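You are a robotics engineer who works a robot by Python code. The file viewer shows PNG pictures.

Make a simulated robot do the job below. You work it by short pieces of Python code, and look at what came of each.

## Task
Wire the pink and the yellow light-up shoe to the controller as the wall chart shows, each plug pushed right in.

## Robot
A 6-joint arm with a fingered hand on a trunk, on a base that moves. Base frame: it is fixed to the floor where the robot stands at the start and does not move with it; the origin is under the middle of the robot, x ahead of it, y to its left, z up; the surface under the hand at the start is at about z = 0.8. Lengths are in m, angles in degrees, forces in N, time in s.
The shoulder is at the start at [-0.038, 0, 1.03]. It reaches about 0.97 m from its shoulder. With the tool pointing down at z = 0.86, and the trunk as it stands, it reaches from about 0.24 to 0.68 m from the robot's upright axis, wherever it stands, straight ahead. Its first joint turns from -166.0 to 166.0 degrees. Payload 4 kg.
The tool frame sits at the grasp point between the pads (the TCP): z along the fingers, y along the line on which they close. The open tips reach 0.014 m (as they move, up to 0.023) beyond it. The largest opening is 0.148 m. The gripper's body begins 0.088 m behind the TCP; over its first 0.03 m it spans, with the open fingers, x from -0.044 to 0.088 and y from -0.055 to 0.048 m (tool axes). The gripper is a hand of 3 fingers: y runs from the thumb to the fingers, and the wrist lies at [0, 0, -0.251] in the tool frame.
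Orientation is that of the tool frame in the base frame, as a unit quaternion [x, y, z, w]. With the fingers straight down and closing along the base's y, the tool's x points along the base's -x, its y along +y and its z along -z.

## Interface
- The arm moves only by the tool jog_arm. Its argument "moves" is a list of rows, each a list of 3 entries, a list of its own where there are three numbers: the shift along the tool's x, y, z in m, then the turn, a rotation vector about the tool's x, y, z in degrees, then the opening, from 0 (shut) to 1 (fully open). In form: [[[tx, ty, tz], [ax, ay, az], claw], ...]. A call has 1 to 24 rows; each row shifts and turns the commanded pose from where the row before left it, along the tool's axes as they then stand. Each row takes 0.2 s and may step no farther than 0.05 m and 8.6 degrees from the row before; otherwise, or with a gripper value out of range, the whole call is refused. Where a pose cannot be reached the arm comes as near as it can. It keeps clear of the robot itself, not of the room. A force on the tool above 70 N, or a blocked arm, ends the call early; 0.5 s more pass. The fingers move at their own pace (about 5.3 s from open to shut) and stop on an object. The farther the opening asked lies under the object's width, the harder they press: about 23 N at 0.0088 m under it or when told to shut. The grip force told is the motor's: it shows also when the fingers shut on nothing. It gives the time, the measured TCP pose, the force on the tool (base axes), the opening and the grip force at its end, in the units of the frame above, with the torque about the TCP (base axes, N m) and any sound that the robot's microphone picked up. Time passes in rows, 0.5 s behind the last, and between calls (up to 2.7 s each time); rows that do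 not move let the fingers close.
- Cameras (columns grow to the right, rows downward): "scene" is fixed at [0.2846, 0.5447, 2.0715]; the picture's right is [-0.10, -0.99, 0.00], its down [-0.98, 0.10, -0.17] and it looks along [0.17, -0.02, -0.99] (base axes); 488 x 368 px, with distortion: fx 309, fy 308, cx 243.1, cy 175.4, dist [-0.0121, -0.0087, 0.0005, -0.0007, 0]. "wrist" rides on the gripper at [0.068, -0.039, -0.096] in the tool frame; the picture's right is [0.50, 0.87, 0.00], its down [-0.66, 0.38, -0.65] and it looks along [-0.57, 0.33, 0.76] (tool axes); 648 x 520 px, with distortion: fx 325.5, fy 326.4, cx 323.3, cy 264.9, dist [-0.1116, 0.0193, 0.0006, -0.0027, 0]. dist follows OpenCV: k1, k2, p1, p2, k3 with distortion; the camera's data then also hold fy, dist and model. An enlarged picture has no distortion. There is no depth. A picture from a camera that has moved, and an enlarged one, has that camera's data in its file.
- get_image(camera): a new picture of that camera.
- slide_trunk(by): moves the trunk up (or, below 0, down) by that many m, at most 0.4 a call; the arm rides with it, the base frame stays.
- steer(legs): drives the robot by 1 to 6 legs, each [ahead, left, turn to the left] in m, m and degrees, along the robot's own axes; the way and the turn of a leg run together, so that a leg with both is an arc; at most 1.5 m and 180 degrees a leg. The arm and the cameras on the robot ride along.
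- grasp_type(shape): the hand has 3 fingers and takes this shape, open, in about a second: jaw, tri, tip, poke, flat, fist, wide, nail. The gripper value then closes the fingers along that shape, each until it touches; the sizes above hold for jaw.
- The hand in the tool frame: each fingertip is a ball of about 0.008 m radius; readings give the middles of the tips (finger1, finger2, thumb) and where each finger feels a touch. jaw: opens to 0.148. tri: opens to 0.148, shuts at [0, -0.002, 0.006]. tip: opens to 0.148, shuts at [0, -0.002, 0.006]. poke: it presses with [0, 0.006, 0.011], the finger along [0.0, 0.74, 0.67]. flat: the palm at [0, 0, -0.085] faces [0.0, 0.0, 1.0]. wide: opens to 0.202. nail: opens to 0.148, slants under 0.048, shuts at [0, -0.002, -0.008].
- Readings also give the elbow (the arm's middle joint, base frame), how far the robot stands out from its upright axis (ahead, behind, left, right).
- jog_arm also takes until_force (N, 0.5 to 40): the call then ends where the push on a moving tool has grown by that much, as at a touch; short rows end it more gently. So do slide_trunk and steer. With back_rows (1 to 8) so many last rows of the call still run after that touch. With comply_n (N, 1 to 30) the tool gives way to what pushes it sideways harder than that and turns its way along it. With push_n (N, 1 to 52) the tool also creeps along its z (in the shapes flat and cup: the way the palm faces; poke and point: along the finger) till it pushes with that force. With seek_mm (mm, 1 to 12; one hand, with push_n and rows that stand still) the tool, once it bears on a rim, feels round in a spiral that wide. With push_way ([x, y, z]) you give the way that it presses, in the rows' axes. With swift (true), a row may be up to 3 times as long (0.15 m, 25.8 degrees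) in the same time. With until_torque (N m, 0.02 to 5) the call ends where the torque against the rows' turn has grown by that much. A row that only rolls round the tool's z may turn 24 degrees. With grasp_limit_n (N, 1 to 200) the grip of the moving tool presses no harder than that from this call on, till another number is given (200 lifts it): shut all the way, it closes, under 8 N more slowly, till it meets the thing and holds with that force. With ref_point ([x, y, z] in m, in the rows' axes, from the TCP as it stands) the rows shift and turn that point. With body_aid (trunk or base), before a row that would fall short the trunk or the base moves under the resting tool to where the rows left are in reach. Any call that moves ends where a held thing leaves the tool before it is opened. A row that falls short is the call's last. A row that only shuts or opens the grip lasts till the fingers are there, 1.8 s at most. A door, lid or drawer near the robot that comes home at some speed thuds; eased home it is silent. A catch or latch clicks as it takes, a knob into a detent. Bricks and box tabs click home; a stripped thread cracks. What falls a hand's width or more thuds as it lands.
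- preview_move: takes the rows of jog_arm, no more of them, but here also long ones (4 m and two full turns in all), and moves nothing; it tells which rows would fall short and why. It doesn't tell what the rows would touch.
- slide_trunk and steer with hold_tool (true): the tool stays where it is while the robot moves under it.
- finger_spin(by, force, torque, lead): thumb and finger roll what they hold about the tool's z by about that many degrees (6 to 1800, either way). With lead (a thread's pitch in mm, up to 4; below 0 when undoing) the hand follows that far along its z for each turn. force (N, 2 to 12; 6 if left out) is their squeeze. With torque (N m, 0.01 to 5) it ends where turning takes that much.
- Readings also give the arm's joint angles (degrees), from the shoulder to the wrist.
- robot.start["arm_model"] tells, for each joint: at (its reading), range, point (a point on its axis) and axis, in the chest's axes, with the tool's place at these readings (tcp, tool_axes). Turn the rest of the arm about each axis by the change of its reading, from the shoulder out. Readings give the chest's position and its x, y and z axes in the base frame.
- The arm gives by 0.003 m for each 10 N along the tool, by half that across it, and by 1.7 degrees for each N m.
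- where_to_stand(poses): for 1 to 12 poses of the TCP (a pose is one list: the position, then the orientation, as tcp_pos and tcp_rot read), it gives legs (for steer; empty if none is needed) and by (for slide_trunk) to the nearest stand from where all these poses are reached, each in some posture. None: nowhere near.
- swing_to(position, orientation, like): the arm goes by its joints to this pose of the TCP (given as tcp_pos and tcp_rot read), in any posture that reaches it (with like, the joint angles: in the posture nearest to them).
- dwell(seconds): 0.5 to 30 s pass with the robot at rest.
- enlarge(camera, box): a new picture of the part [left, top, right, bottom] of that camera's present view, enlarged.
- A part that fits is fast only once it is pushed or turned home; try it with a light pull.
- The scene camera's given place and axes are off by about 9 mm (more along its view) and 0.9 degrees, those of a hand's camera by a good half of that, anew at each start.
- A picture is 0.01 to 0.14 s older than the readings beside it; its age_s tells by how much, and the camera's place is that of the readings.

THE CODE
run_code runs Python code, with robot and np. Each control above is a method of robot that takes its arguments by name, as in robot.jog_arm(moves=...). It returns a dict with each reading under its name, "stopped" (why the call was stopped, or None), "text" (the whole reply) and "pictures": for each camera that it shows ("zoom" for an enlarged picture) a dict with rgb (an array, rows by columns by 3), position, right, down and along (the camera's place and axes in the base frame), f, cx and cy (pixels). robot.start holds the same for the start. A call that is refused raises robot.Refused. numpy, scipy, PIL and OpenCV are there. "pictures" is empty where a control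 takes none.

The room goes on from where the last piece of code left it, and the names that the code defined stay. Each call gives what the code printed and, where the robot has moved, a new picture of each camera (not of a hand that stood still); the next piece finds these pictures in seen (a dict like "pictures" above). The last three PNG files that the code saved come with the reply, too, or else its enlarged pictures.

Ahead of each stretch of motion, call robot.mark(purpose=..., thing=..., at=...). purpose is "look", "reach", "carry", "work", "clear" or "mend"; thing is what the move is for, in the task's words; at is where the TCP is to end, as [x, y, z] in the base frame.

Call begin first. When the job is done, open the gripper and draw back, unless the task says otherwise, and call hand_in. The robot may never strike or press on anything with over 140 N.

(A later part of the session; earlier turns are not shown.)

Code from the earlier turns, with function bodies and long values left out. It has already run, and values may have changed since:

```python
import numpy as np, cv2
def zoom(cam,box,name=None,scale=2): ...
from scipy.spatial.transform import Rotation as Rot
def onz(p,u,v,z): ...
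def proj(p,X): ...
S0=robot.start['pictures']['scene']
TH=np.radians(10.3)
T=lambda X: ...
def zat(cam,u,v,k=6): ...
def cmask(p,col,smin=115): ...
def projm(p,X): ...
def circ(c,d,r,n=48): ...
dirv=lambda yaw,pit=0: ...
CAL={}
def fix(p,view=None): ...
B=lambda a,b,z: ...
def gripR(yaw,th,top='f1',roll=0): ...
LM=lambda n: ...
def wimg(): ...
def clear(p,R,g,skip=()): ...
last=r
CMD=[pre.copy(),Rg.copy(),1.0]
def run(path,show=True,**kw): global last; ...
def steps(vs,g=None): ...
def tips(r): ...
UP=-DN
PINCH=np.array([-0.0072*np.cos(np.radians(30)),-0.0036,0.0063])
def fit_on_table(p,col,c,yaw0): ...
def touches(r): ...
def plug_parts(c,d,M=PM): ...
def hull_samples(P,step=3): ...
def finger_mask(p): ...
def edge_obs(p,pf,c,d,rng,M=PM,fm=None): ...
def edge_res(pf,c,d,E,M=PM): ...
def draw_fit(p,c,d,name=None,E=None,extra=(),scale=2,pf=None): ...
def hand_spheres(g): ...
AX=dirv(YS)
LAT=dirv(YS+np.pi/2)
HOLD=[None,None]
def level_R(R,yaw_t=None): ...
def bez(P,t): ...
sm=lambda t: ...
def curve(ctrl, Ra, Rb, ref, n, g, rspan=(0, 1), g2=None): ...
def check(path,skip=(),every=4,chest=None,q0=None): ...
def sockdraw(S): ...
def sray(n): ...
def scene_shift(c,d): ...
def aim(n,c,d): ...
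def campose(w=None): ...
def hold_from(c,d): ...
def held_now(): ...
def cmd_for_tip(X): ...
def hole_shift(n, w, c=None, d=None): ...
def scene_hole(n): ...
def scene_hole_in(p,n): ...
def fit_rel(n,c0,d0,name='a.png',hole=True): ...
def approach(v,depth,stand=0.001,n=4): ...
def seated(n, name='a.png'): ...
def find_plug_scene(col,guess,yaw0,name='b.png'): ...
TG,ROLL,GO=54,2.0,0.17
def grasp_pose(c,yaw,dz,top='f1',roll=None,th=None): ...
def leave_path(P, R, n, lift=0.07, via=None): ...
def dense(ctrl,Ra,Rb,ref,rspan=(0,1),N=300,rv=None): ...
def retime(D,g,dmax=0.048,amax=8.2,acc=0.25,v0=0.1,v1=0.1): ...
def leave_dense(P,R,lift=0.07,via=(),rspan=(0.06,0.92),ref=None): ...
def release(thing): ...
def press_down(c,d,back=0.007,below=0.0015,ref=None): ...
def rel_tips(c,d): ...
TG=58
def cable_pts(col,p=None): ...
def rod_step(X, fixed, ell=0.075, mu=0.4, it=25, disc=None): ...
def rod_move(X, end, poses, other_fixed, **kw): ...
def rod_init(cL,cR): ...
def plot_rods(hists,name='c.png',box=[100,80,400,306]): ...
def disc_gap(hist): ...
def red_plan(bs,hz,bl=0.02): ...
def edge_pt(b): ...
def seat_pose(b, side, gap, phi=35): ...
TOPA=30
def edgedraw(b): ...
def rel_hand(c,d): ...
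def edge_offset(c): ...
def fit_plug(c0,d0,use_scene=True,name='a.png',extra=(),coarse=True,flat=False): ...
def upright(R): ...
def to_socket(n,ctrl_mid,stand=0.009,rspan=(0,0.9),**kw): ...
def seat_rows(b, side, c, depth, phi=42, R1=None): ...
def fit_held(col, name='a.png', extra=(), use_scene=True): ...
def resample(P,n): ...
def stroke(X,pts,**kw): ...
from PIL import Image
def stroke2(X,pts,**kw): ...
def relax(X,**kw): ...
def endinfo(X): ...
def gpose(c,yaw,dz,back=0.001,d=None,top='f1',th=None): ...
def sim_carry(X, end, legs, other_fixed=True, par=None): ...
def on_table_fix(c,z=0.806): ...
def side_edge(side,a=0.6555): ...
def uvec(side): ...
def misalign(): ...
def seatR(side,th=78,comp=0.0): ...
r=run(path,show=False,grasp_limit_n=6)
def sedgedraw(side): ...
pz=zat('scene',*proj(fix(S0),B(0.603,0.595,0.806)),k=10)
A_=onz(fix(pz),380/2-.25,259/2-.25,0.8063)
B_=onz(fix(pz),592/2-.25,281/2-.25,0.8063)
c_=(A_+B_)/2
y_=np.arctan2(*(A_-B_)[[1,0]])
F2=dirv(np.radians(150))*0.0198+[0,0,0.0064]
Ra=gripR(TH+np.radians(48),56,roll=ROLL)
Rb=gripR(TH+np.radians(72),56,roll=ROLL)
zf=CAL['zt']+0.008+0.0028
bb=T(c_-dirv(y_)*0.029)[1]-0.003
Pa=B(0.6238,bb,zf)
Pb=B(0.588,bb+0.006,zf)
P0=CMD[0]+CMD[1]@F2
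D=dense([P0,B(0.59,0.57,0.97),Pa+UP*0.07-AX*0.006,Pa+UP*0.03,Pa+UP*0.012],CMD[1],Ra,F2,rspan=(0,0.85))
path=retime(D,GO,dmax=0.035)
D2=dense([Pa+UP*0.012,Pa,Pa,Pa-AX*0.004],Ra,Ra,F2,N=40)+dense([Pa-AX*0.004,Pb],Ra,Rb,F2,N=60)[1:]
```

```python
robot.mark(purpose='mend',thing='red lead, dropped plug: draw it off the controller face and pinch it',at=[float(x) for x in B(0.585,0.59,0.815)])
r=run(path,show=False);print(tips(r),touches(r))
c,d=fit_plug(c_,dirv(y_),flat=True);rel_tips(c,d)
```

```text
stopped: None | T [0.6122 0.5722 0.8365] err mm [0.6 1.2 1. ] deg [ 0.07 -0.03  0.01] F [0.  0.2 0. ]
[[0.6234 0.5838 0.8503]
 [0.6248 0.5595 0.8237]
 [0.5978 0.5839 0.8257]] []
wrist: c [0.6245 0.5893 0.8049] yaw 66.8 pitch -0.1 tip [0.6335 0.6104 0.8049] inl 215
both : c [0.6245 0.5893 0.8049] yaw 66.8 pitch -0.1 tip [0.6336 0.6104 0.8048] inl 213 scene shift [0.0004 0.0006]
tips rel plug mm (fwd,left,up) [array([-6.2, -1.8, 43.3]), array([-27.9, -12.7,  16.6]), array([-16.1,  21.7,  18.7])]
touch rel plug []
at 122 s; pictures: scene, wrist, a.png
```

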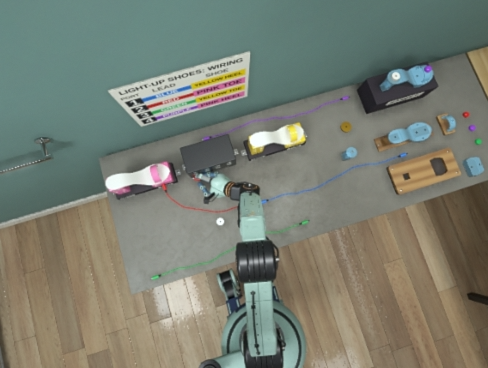

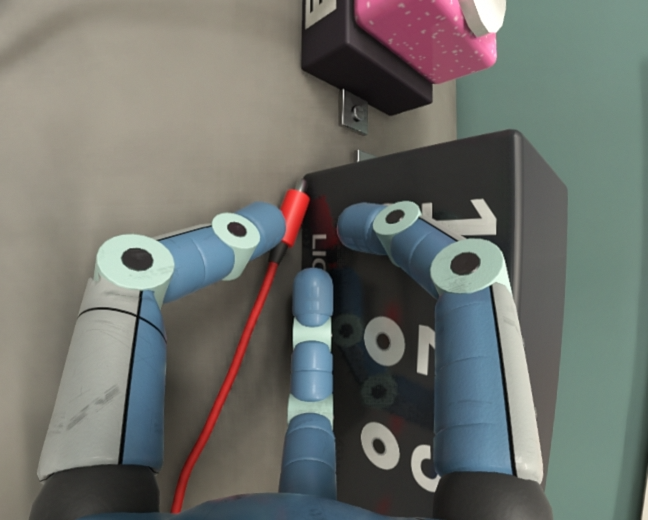

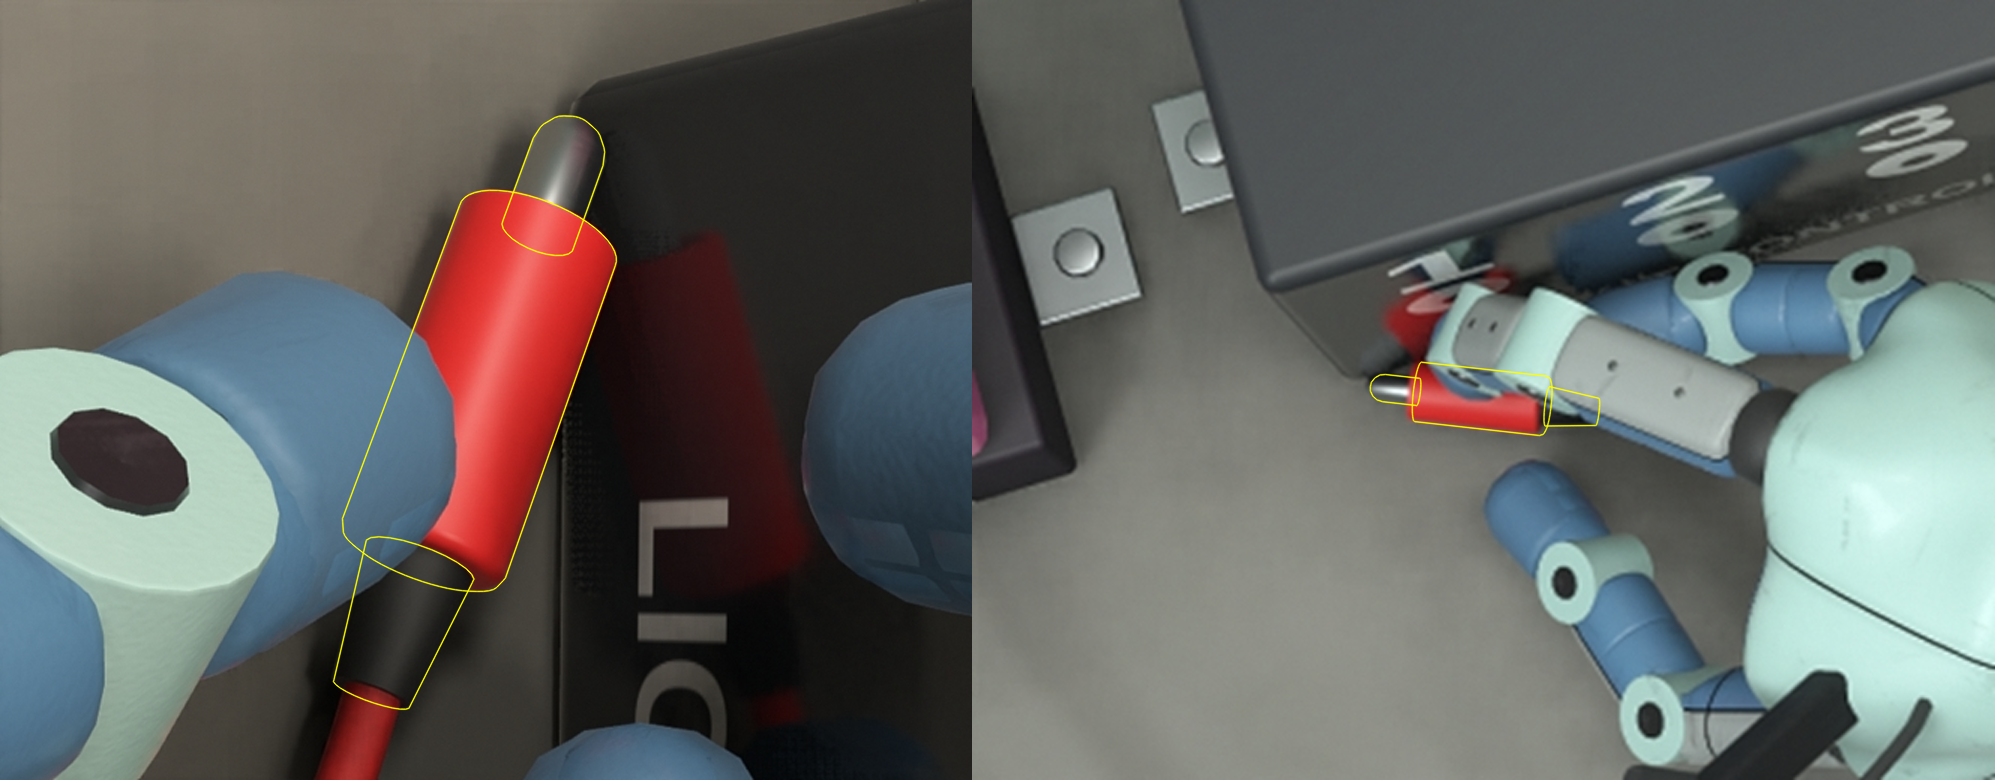

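```python
P0=CMD[0]+CMD[1]@F2
Pa=P0-UP*0.0132+LAT*0.006-AX*0.0005;Pb=Pa-AX*0.036+LAT*0.003
Rb=gripR(TH+np.radians(72),57,roll=ROLL)
D2=dense([P0,Pa+UP*0.002,Pa,Pa-AX*0.004],CMD[1],CMD[1],F2,N=40)+dense([Pa-AX*0.004,Pb],CMD[1],Rb,F2,N=60)[1:]
path=retime(D2,GO,dmax=0.008,amax=4.5,acc=0.35,v0=0.4,v1=0.2);check(path,skip=('table',))
r=run(path,show=False);print(tips(r),touches(r))
c_,y_=find_plug_scene('red',B(0.585,0.595,0.806),TH+np.radians(80),None)
c,d=fit_plug(c_,dirv(y_),flat=True);rel_tips(c,d)
```

```text
rows 10 step 0.008 4.4 ikerr 0.0 margin [149.  76.  41.  58.  51.  73.] min|J5| 49 max dq 5 end [  15.   42.   95. -106.  -64.   99.] clear (0.0037, 'tip1', 'ctrl') at row 0
stopped: None | T [0.5724 0.5741 0.8234] err mm [1.  0.5 1.1] deg [ 0.03 -0.12  0.15] F [-0.2 -0.1  0.7]
[[0.5778 0.5891 0.8375]
 [0.5892 0.5679 0.8106]
 [0.5546 0.5792 0.8125]] []
red [0.5957 0.603  0.8063] 63.0 0.0094 0.006 0.79
wrist: c [0.5915 0.5954 0.8044] yaw 64.9 pitch 1.4 tip [0.6013 0.6162 0.805 ] inl 167
both : c [0.5916 0.5954 0.8043] yaw 65.0 pitch 1.5 tip [0.6013 0.6163 0.8049] inl 166 scene shift [0.0007 0.0001]
tips rel plug mm (fwd,left,up) [array([-10.4,  10.3,  31.4]), array([-25.5,  -9. ,   4.9]), array([-30. ,  27.1,   7. ])]
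touch rel plug []
at 124 s; pictures: scene, wrist, a.png
```

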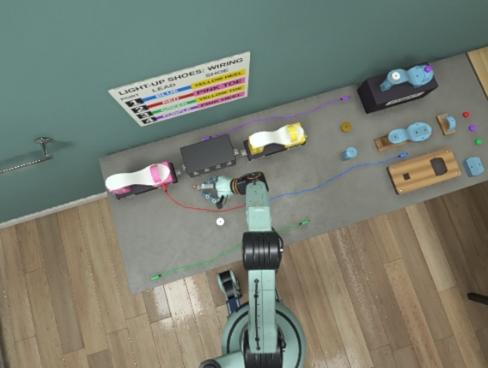

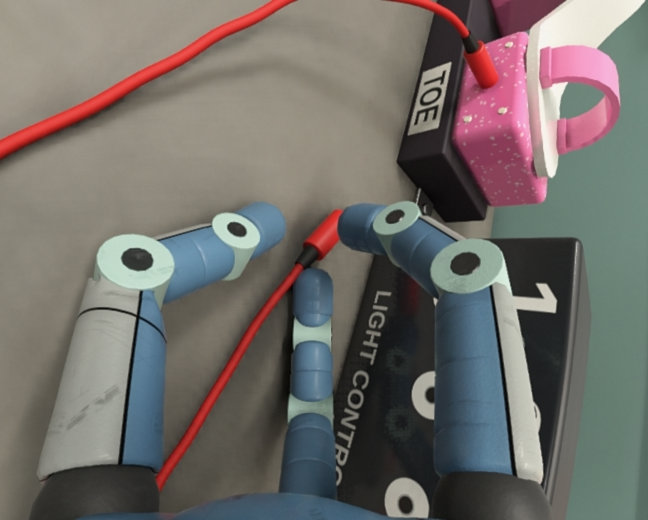

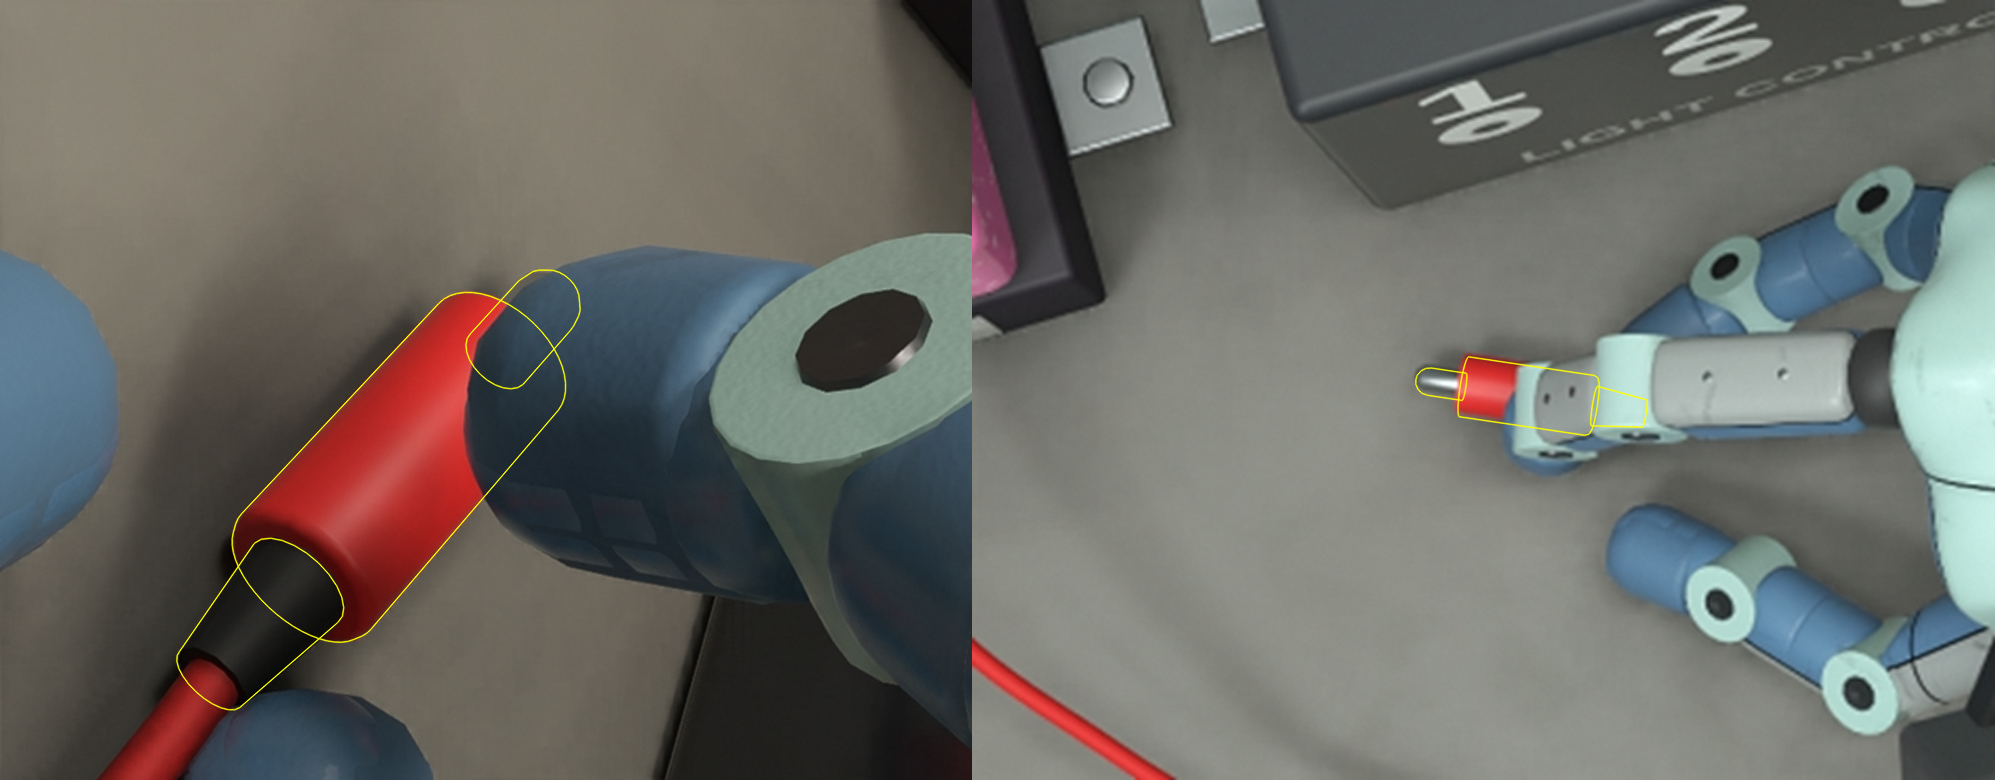

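```python
c=on_table_fix(c,0.8055)
P0=CMD[0]+CMD[1]@PINCH;pc,Rc=campose();off=P0-(pc+Rc@PINCH)
dh=dirv(TH+np.radians(66));rt=-np.cross(UP,dh)
Pb=np.r_[(c+off+rt*0.0015-dh*0.001)[:2],P0[2]+0.004]
Rb=gripR(TH+np.radians(67),TG,roll=ROLL)
path=retime(dense([P0,P0+rt*0.012+UP*0.003,Pb-dh*0.012+rt*0.001+UP*0.002,Pb],CMD[1],Rb,PINCH),GO,dmax=0.012,amax=4.5,acc=0.35,v0=0.4,v1=0.2);check(path,skip=('table',))
r=run(path,show=False)
c,d=fit_plug(c,dh,flat=True);rel_tips(c,d)
```

```text
rows 5 step 0.010 2.0 ikerr 0.0 margin [149.  76.  51.  57.  51.  72.] min|J5| 61 max dq 3 end [  13.   42.   96. -100.  -61.   99.] clear (0.0133, 'pip1', 'ctrl') at row 4
stopped: None | T [0.59   0.5918 0.827 ] err mm [-0.4  1.   0.7] deg [-0.05  0.03  0.18] F [0.2 0.7 0.1]
wrist: c [0.5845 0.5902 0.8164] yaw 67.6 pitch -2.5 tip [0.5932 0.6114 0.8154] inl 150
both : c [0.5839 0.5897 0.817 ] yaw 68.8 pitch -1.6 tip [0.5922 0.6112 0.8164] inl 152 scene shift [ 0.0014 -0.0003]
tips rel plug mm (fwd,left,up) [array([18.7, -5.7, 23.3]), array([  2.8, -22.4,  -4.4]), array([ 3.8, 13.9, -2.2])]
touch rel plug []
at 125 s; pictures: scene, wrist, a.png
```

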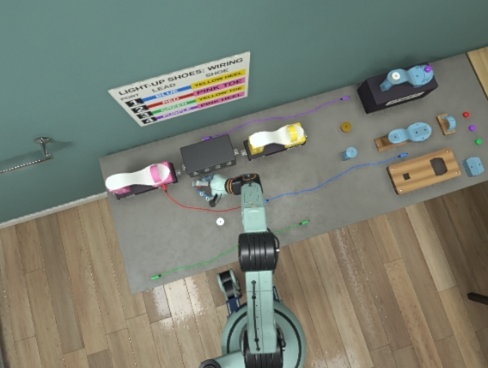

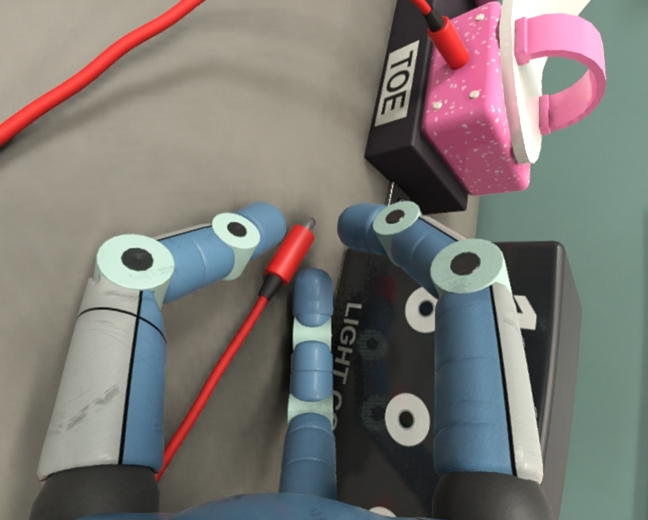

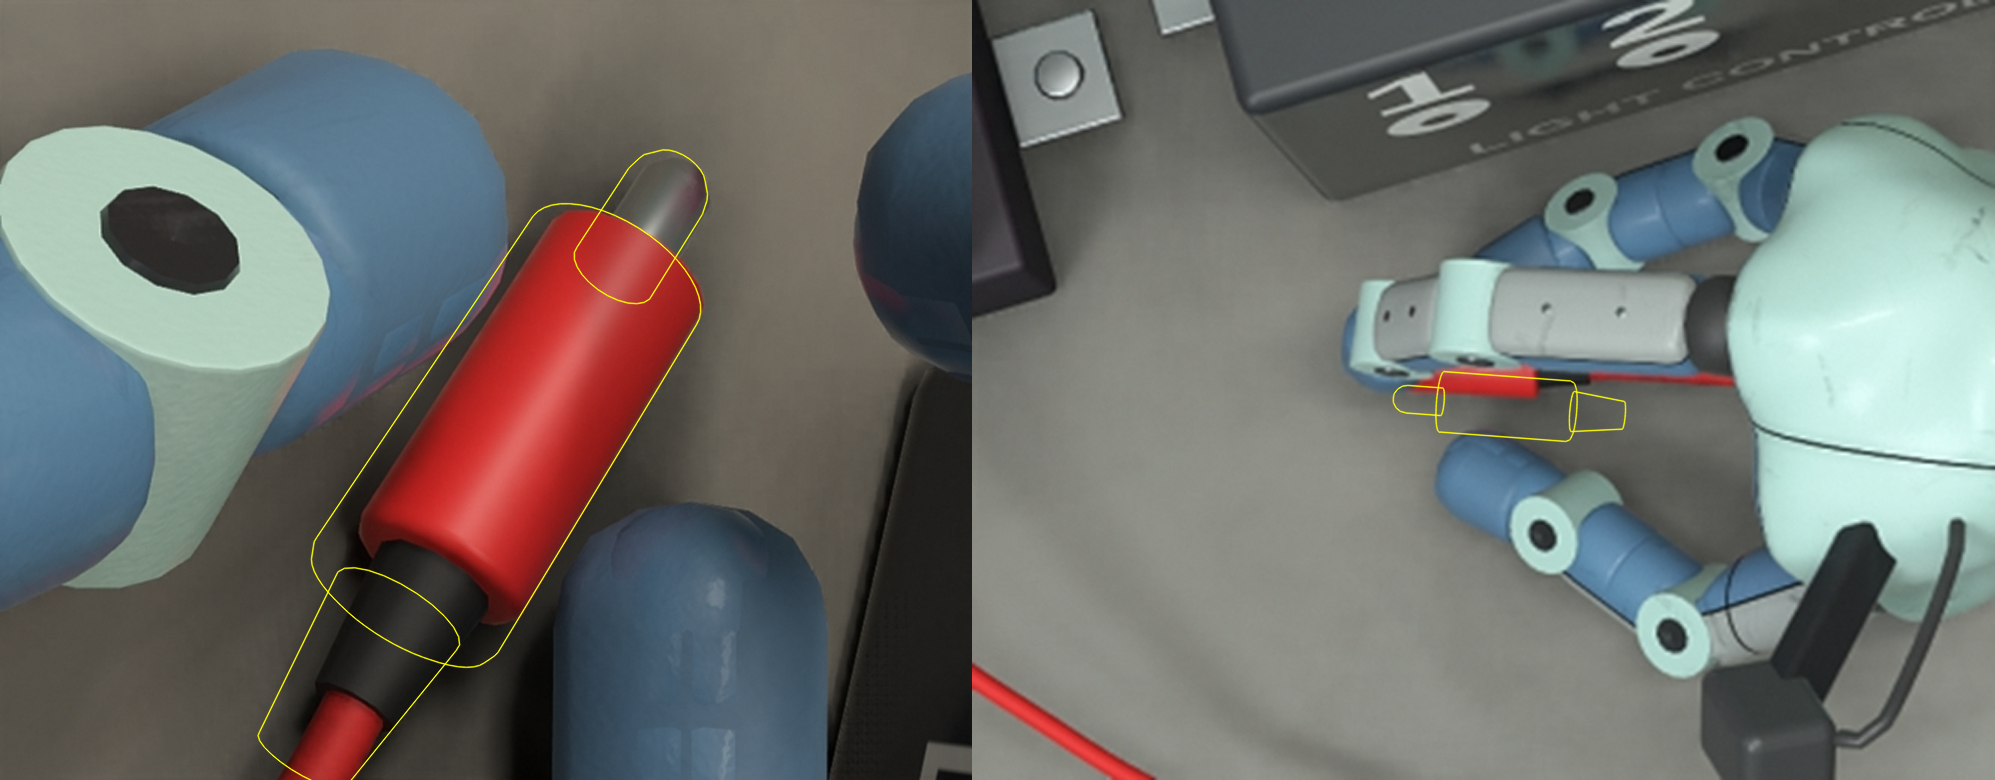

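```python
from scipy.optimize import minimize
def mask_score(pf,m,fm,c,d,s=3):
    ms=[]
    for X in (np.vstack([circ(c+d*0.013,d,0.006,16),circ(c-d*0.013,d,0.0058,16)]),np.vstack([circ(c-d*0.013,d,0.004,12),circ(c-d*0.023,d,0.00275,12)]),np.vstack([circ(c-d*0.023,d,0.002,8),circ(c-d*0.03,d,0.002,8)])):
        k=np.zeros(m.shape,np.uint8);cv2.fillConvexPoly(k,cv2.convexHull(np.round(projm(pf,X)/s*16).astype(np.int32)),1,8,4);ms.append(k>0)
    pr=((ms[0]&~ms[1])|ms[2])&~fm
    return int((pr&m).sum())-int((pr&~m).sum())-int((ms[1]&~ms[2]&m).sum())
def fit_table(col,c0,yaw0,name='a.png'):
    w=wimg();c0=np.r_[c0[:2],0.8058];zw=zat('wrist',*proj(fix(w),c0),k=4.0);pf=fix(zw);fm=finger_mask(zw)[::3,::3]>0;m=cmask(zw,col,160 if col=='blue' else 115)[::3,::3]>0
    f=lambda x:-mask_score(pf,m,fm,c0+[x[0]*1e-3,x[1]*1e-3,0],dirv(yaw0+np.radians(x[2]*2)))
    g=min(((a,b,y) for a in range(-8,9,2) for b in range(-8,9,2) for y in (-4,0,4)),key=f)
    x=minimize(f,g,method='Nelder-Mead',options=dict(initial_simplex=np.array(g)+np.vstack([np.zeros(3),np.eye(3)*1.2]),xatol=.05,fatol=1)).x
    c,d=fit_plug(c0+[x[0]*1e-3,x[1]*1e-3,0],dirv(yaw0+np.radians(x[2]*2)),flat=True,name=name);rel_tips(c,d);return c,d
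c,d=fit_table('red',B(0.592,0.596,0.806),TH+np.radians(70))
```

```text
wrist: c [0.594  0.5945 0.8056] yaw 70.3 pitch -0.2 tip [0.6018 0.6161 0.8056] inl 298
both : c [0.5941 0.5945 0.8056] yaw 70.3 pitch -0.1 tip [0.6018 0.6162 0.8055] inl 291 scene shift [ 0.0013 -0.0004]
tips rel plug mm (fwd,left,up) [array([11.2,  1.8, 34.2]), array([ -5.9, -14.5,   6.9]), array([-3.8, 21.8,  9.1])]
touch rel plug []
at 125 s; pictures: a.png
```

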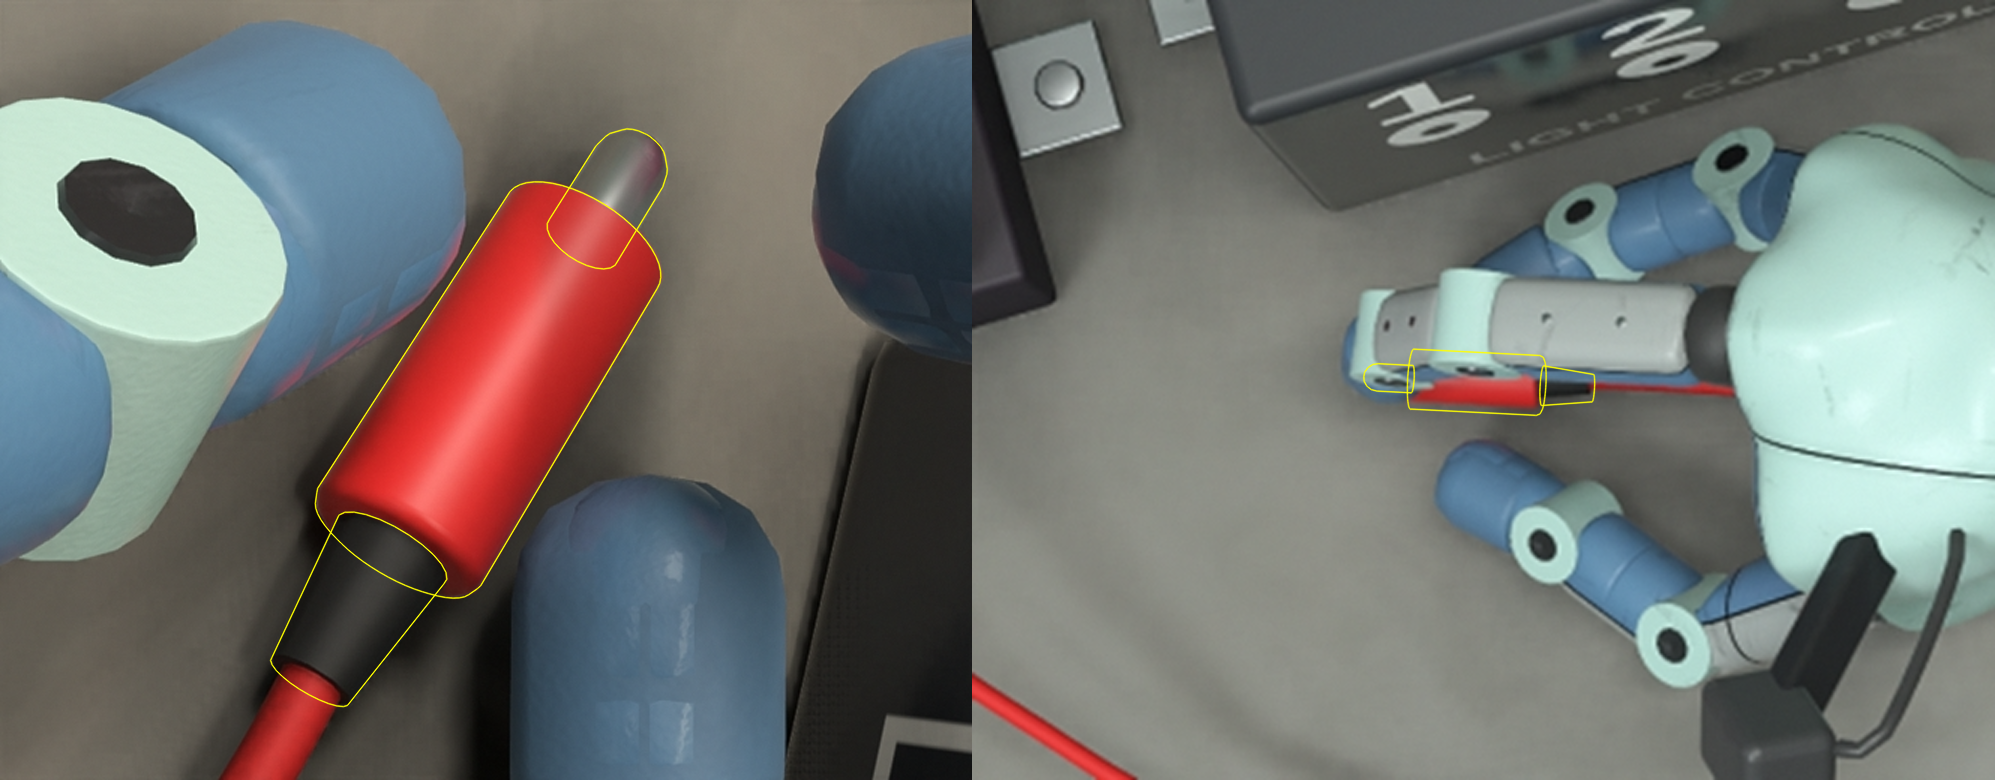

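```python
def press_shut(c,d,back=0.002,below=0.0025,lim=5):
    pc,Rc=campose();dh=np.r_[d[:2],0];dh/=np.linalg.norm(dh)
    dy=np.arctan2(dh[1],dh[0])-np.arctan2(Rc[1,2],Rc[0,2])+np.radians(1.0 if TOPA==30 else 0);dy=(dy+np.pi)%(2*np.pi)-np.pi
    tgt=c-dh*back;tgt[2]=0.5*(c[2]+0.8063)-below;v=tgt-(pc+Rc@PINCH);print('move',T(v),'turn %.1f'%np.degrees(dy))
    hv=np.r_[v[:2],0];w_=np.cumsum([.17,.27,.26,.19,.11]);hw=np.cumsum([.6,.35,.05,0,0]);P0=CMD[0]+CMD[1]@PINCH;path=[]
    for a,b in zip(hw,w_):
        R=Rot.from_euler('z',dy*a).as_matrix()@CMD[1];path.append((P0+hv*a+UP*v[2]*b-R@PINCH,R,CMD[2]))
    r=run(path,show=False);print(tips(r))
    r=run(steps([UP*0]*5,g=0.0),show=False,grasp_limit_n=lim)
    print(r['grip_width'],r['finger_force'],T(r['mean force']),r['fingertips'])
press_shut(c,d)
c,d=fit_table('red',c,np.arctan2(d[1],d[0]));rel_hand(c,d);hold_from(c,d)
```

```text
move [ 0.0036 -0.0004 -0.0126] turn 2.7
stopped: None | T [0.5939 0.5908 0.8184] err mm [-0.2  0.4  4.7] deg [ 0.09 -0.14 -0.03] F [-2.8 -0.3 13.2]
[[0.5999 0.6053 0.8328]
 [0.6105 0.5854 0.8073]
 [0.5781 0.5962 0.8082]]
stopped: None | T [0.5946 0.5898 0.8157] err mm [ 0.5 -0.6  2. ] deg [0.07 0.   0.04] F [-0.6  0.1  5.3]
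0.0093 5.0 [-1.0858 -0.2702  6.76  ] [[0.0045, 0.0016, 0.0034], [-0.0098, 0.007, 0.0053], [-0.0003, -0.0123, 0.005]]
wrist: c [0.5969 0.594  0.8072] yaw 71.7 pitch -0.0 tip [0.6041 0.6159 0.8072] inl 110
both : c [0.5975 0.5945 0.8065] yaw 71.3 pitch -0.5 tip [0.6049 0.6163 0.8063] inl 97 scene shift [ 0.0001 -0.0003]
tips rel plug mm (fwd,left,up) [array([ 1.3,  1. , 12. ]), array([ -2.4, -10.4,   2.3]), array([-2.8, 11.1,  2. ])]
touch rel plug [array([ 4.8, -0.3,  4.9]), array([-2.1, -6.2,  1.3]), array([-1.5,  6.8, -1.4])]
tips [array([ 1.3,  1.7, 11.9]), array([ -2.4, -10.2,   2.9]), array([-2.8, 11.2,  1.5])] touch [array([ 4.8, -0.1,  4.9]), array([-2.1, -6.1,  1.6]), array([-1.5,  6.7, -1.7])] tcp [-4.   0.9  9.7] lean 58.6
at 129 s; pictures: scene, wrist, a.png
```

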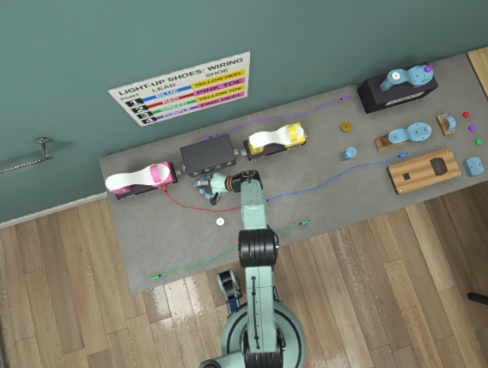

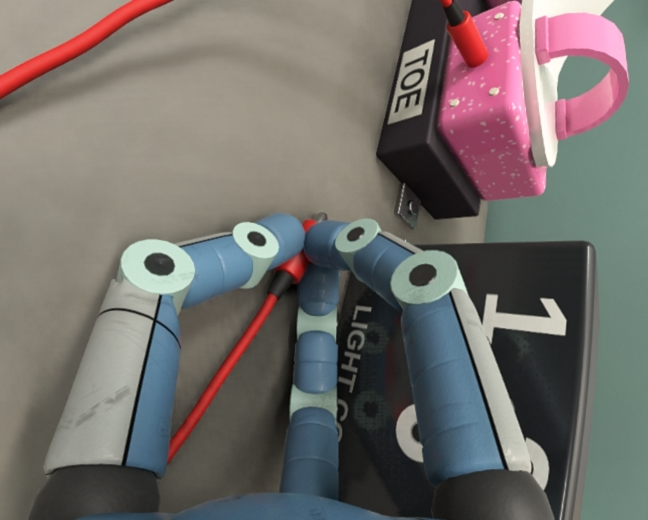

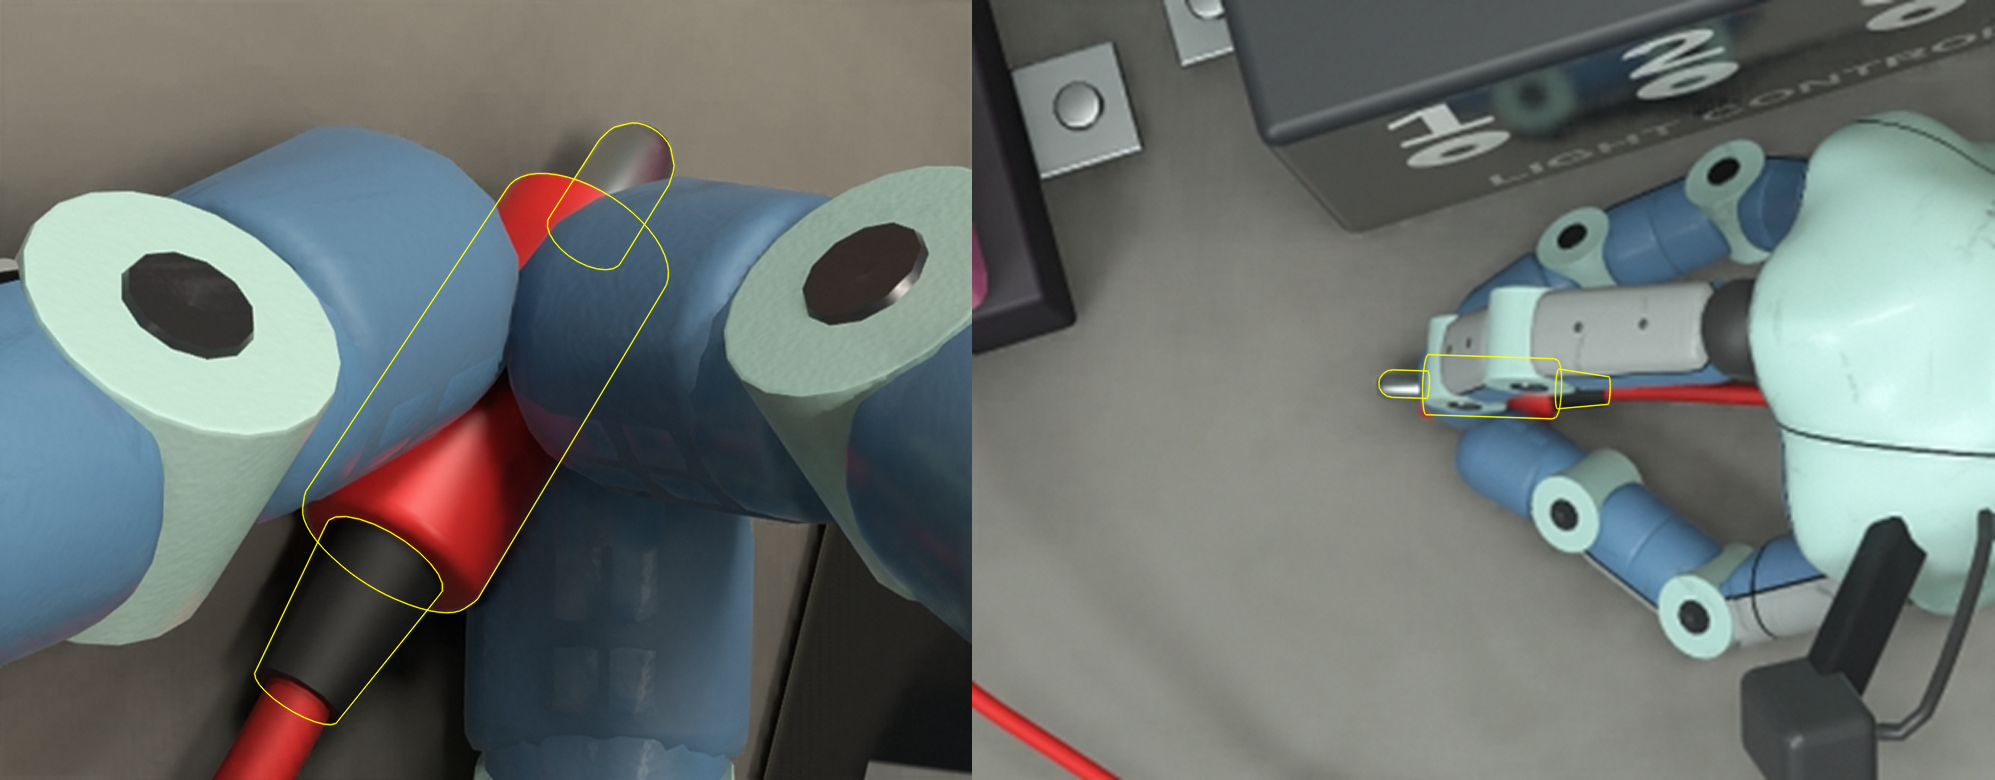

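```python
robot.mark(purpose='carry',thing='red lead, free plug, to port 2 by way of the controller edge',at=[float(x) for x in LM('p2')-AX*0.02])
r=run(steps([UP*0.003,UP*0.006,UP*0.008,UP*0.008,UP*0.006],g=0.0),show=False);print(r['grip_width'],r['finger_force'],r['fingertips'])
def fit_free(col,c0,d0,name='a.png',extra=(),use_scene=True):
    # colour-mask start (five freedoms), then the edge fit
    w=wimg();zw=zat('wrist',*proj(fix(w),c0),k=4.0);pf=fix(zw);fm=finger_mask(zw)[::3,::3]>0;m=cmask(zw,col,160 if col=='blue' else 115)[::3,::3]>0
    pc,Rc=campose();e=Rc@dirv(np.radians(TOPA));e-=d0*(e@d0);e/=np.linalg.norm(e);l=np.cross(e,d0)
    def un(x):
        d=d0+e*x[2]*0.05+l*x[3]*0.04;return c0+d0*x[0]*1e-3+e*x[1]*1e-3,d/np.linalg.norm(d)
    f=lambda x:-mask_score(pf,m,fm,*un(x))+2*x[0]**2+2*x[3]**2
    g=min(((a,b,y,0) for a in (-2,0,2) for b in (-4,-2,0,2,4) for y in (-6,-4,-2,0,2,4)),key=f)
    x=minimize(f,g,method='Nelder-Mead',options=dict(initial_simplex=np.array(g)+np.vstack([np.zeros(4),np.eye(4)*1.0]),xatol=.05,fatol=1)).x
    c,d=fit_plug(*un(x),name=name,extra=extra,use_scene=use_scene);rel_hand(c,d);hold_from(c,d);return c,d
c,d=fit_free('red',*held_now())
```

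```text
stopped: None | T [0.5951 0.5916 0.8455] err mm [1.  1.2 0.8] deg [-0.01  0.03  0.02] F [-0.3 -0.   0.5]
0.0087 3.3 [[0.0039, 0.0022, 0.0041], [-0.0102, 0.0073, 0.0061], [-0.0004, -0.0133, 0.0058]]
wrist: c [0.5955 0.5954 0.8332] yaw 70.1 pitch -0.0 tip [0.6034 0.617  0.8331] inl 125
both : c [0.5956 0.5954 0.8331] yaw 70.1 pitch -0.0 tip [0.6034 0.617  0.8331] inl 125 scene shift [ 0.0011 -0.0002]
tips [array([ 1.5,  0.5, 13. ]), array([ -2. , -11. ,   3.8]), array([-3.1, 11.7,  2.3])] touch [array([0.9, 0.7, 6.1]), array([-2.2, -6.3,  2.3]), array([-3.2,  6.8,  2. ])] tcp [-4.4  0.5 11.4] lean 58.1
at 130 s; pictures: scene, wrist, a.png
```

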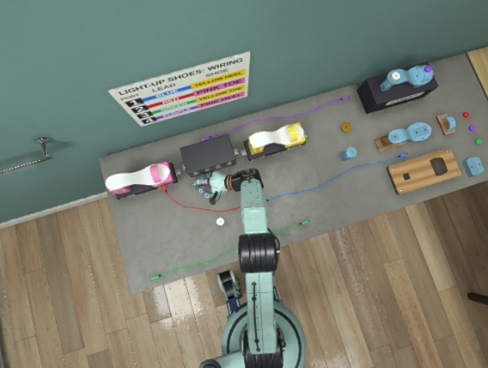

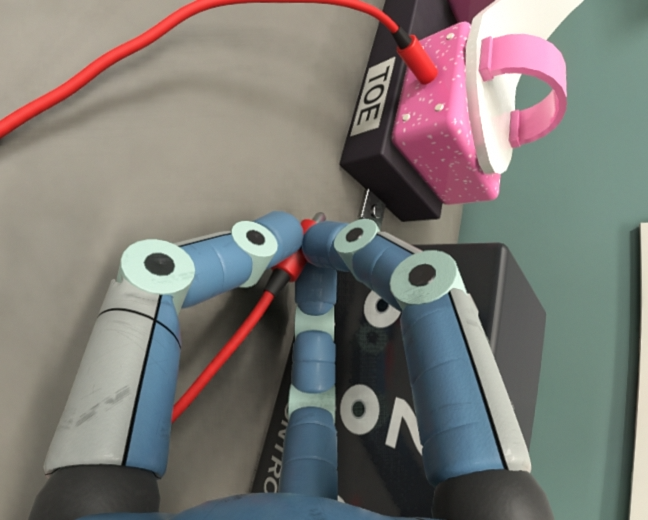

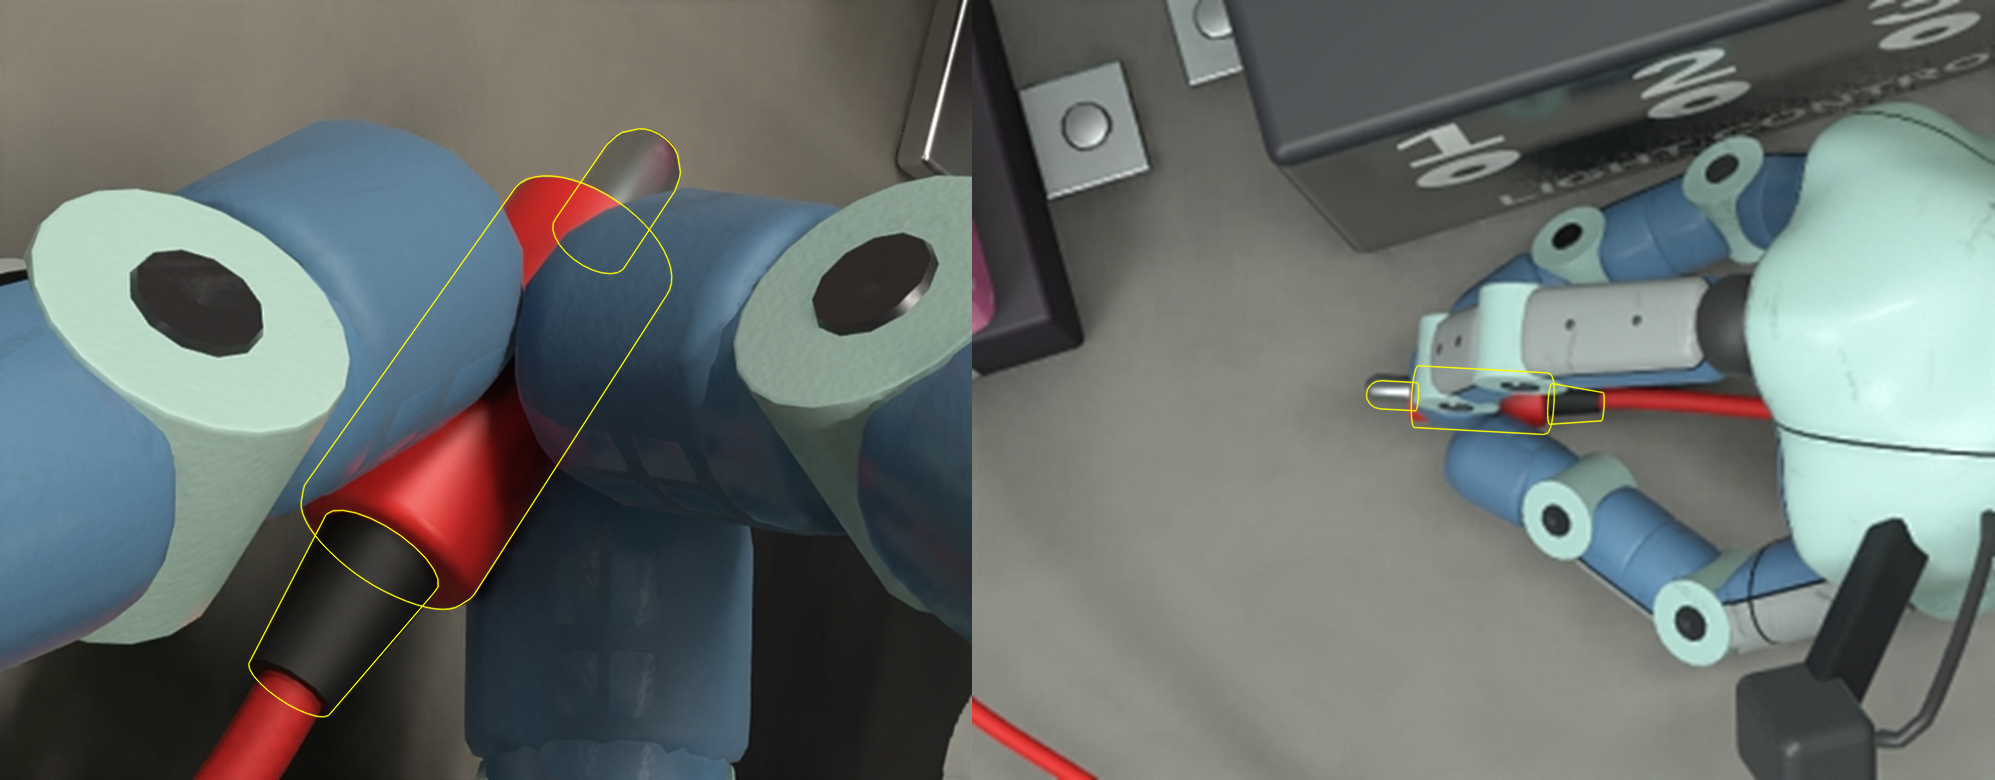

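```python
side=1;Rb=seatR(side,78,0)
c0=CMD[0]+CMD[1]@HOLD[0];c1=side_edge(side)+uvec(side)*0.019
D=dense([c0,B(0.585,0.59,0.98),B(0.635,0.625,1.02),c1+uvec(side)*0.02+UP*0.02,c1],CMD[1],Rb,HOLD[0],rspan=(0.03,0.9))
path=retime(D,0.0,dmax=0.022,amax=6.5,acc=0.2,v0=0.25)
Q=check(path,skip=('table',))
r=run(path,show=False,grasp_limit_n=7);print(r['grip_width'],r['finger_force'],r['fingertips'])
if not r['stopped']: c,d=fit_free('red',*held_now(),extra=sedgedraw(side))
```

```text
rows 18 step 0.019 6.4 ikerr 0.0 margin [143.  77.  20.  59.  49.  69.] min|J5| 38 max dq 17 end [-21.  33. 117.  31. -66.   3.] clear (0.0092, 'pip1', 'ctrl') at row 0
stopped: stopped in row 16: the held thing left the tool; the commanded pose is now the measured one | T [0.6485 0.6371 0.9354] err mm [1.  2.2 9.8] deg [-0.05 -0.13 -0.08] F [-0.1 -0.2 -0.2]
0.0 0.1 [[0.0038, 0.0028, 0.006], [-0.0096, 0.0061, 0.007], [-0.0003, -0.0106, 0.0065]]
at 134 s; pictures: scene, wrist
```

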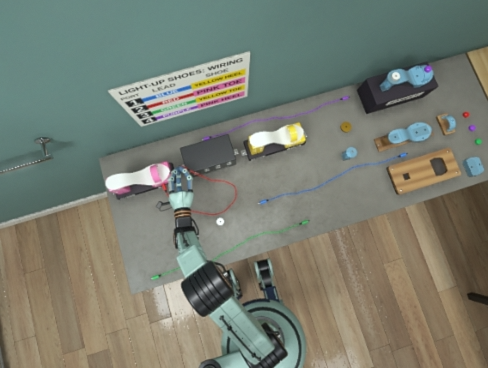

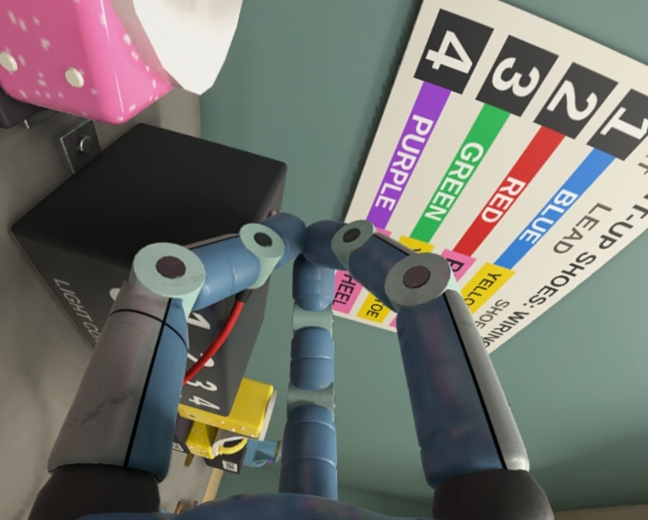

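```python
print(last['text'])
pz=zat('scene',*proj(fix(S0),B(0.65,0.6,0.91)),k=9)
Image.fromarray(cv2.resize(pz['rgb'],None,fx=2,fy=2,interpolation=cv2.INTER_CUBIC)).save('a.png')
_=zoom('wrist',[170,170,370,330],'b.png',scale=1) if True else 0
_=zoom('scene',[150,140,290,245],'c.png')
```

```text
clock: 134.0
tcp_pos: [0.5241, 0.7428, 0.9354]
tcp_rot: [0.598, 0.466, 0.529, 0.381]
force: [-0.1, -0.2, -0.2]
wrist_torque: [0.0, -0.01, 0.04]
grip_width: 0.0
finger_force: 0.1
shape: jaw
fingertips: [[0.0038, 0.0028, 0.006], [-0.0096, 0.0061, 0.007], [-0.0003, -0.0106, 0.0065]]
joint angles: [-21.1, 31.9, 0.0, 117.3, 31.6, -65.2, 2.3]
elbow: [0.1503, 0.6359, 1.2825]
joints allow a turn about the tool's z of: [170.0, -170.0]
trunk travel left (down, up): [-0.181, 0.136]
robot x, y, heading: [-0.062, 0.5148, 9.8]
stands out: [0.633, 0.312, 0.339, 0.26]
chest position: [-0.1277, 0.5047, 1.0365]
chest axes: [[0.9688, 0.1639, -0.1857], [-0.1668, 0.986, 0.0], [0.1831, 0.031, 0.9826]]
stopped in row 16: the held thing left the tool; the commanded pose is now the measured one
at 134 s; pictures: a.png, b.png, c.png
```

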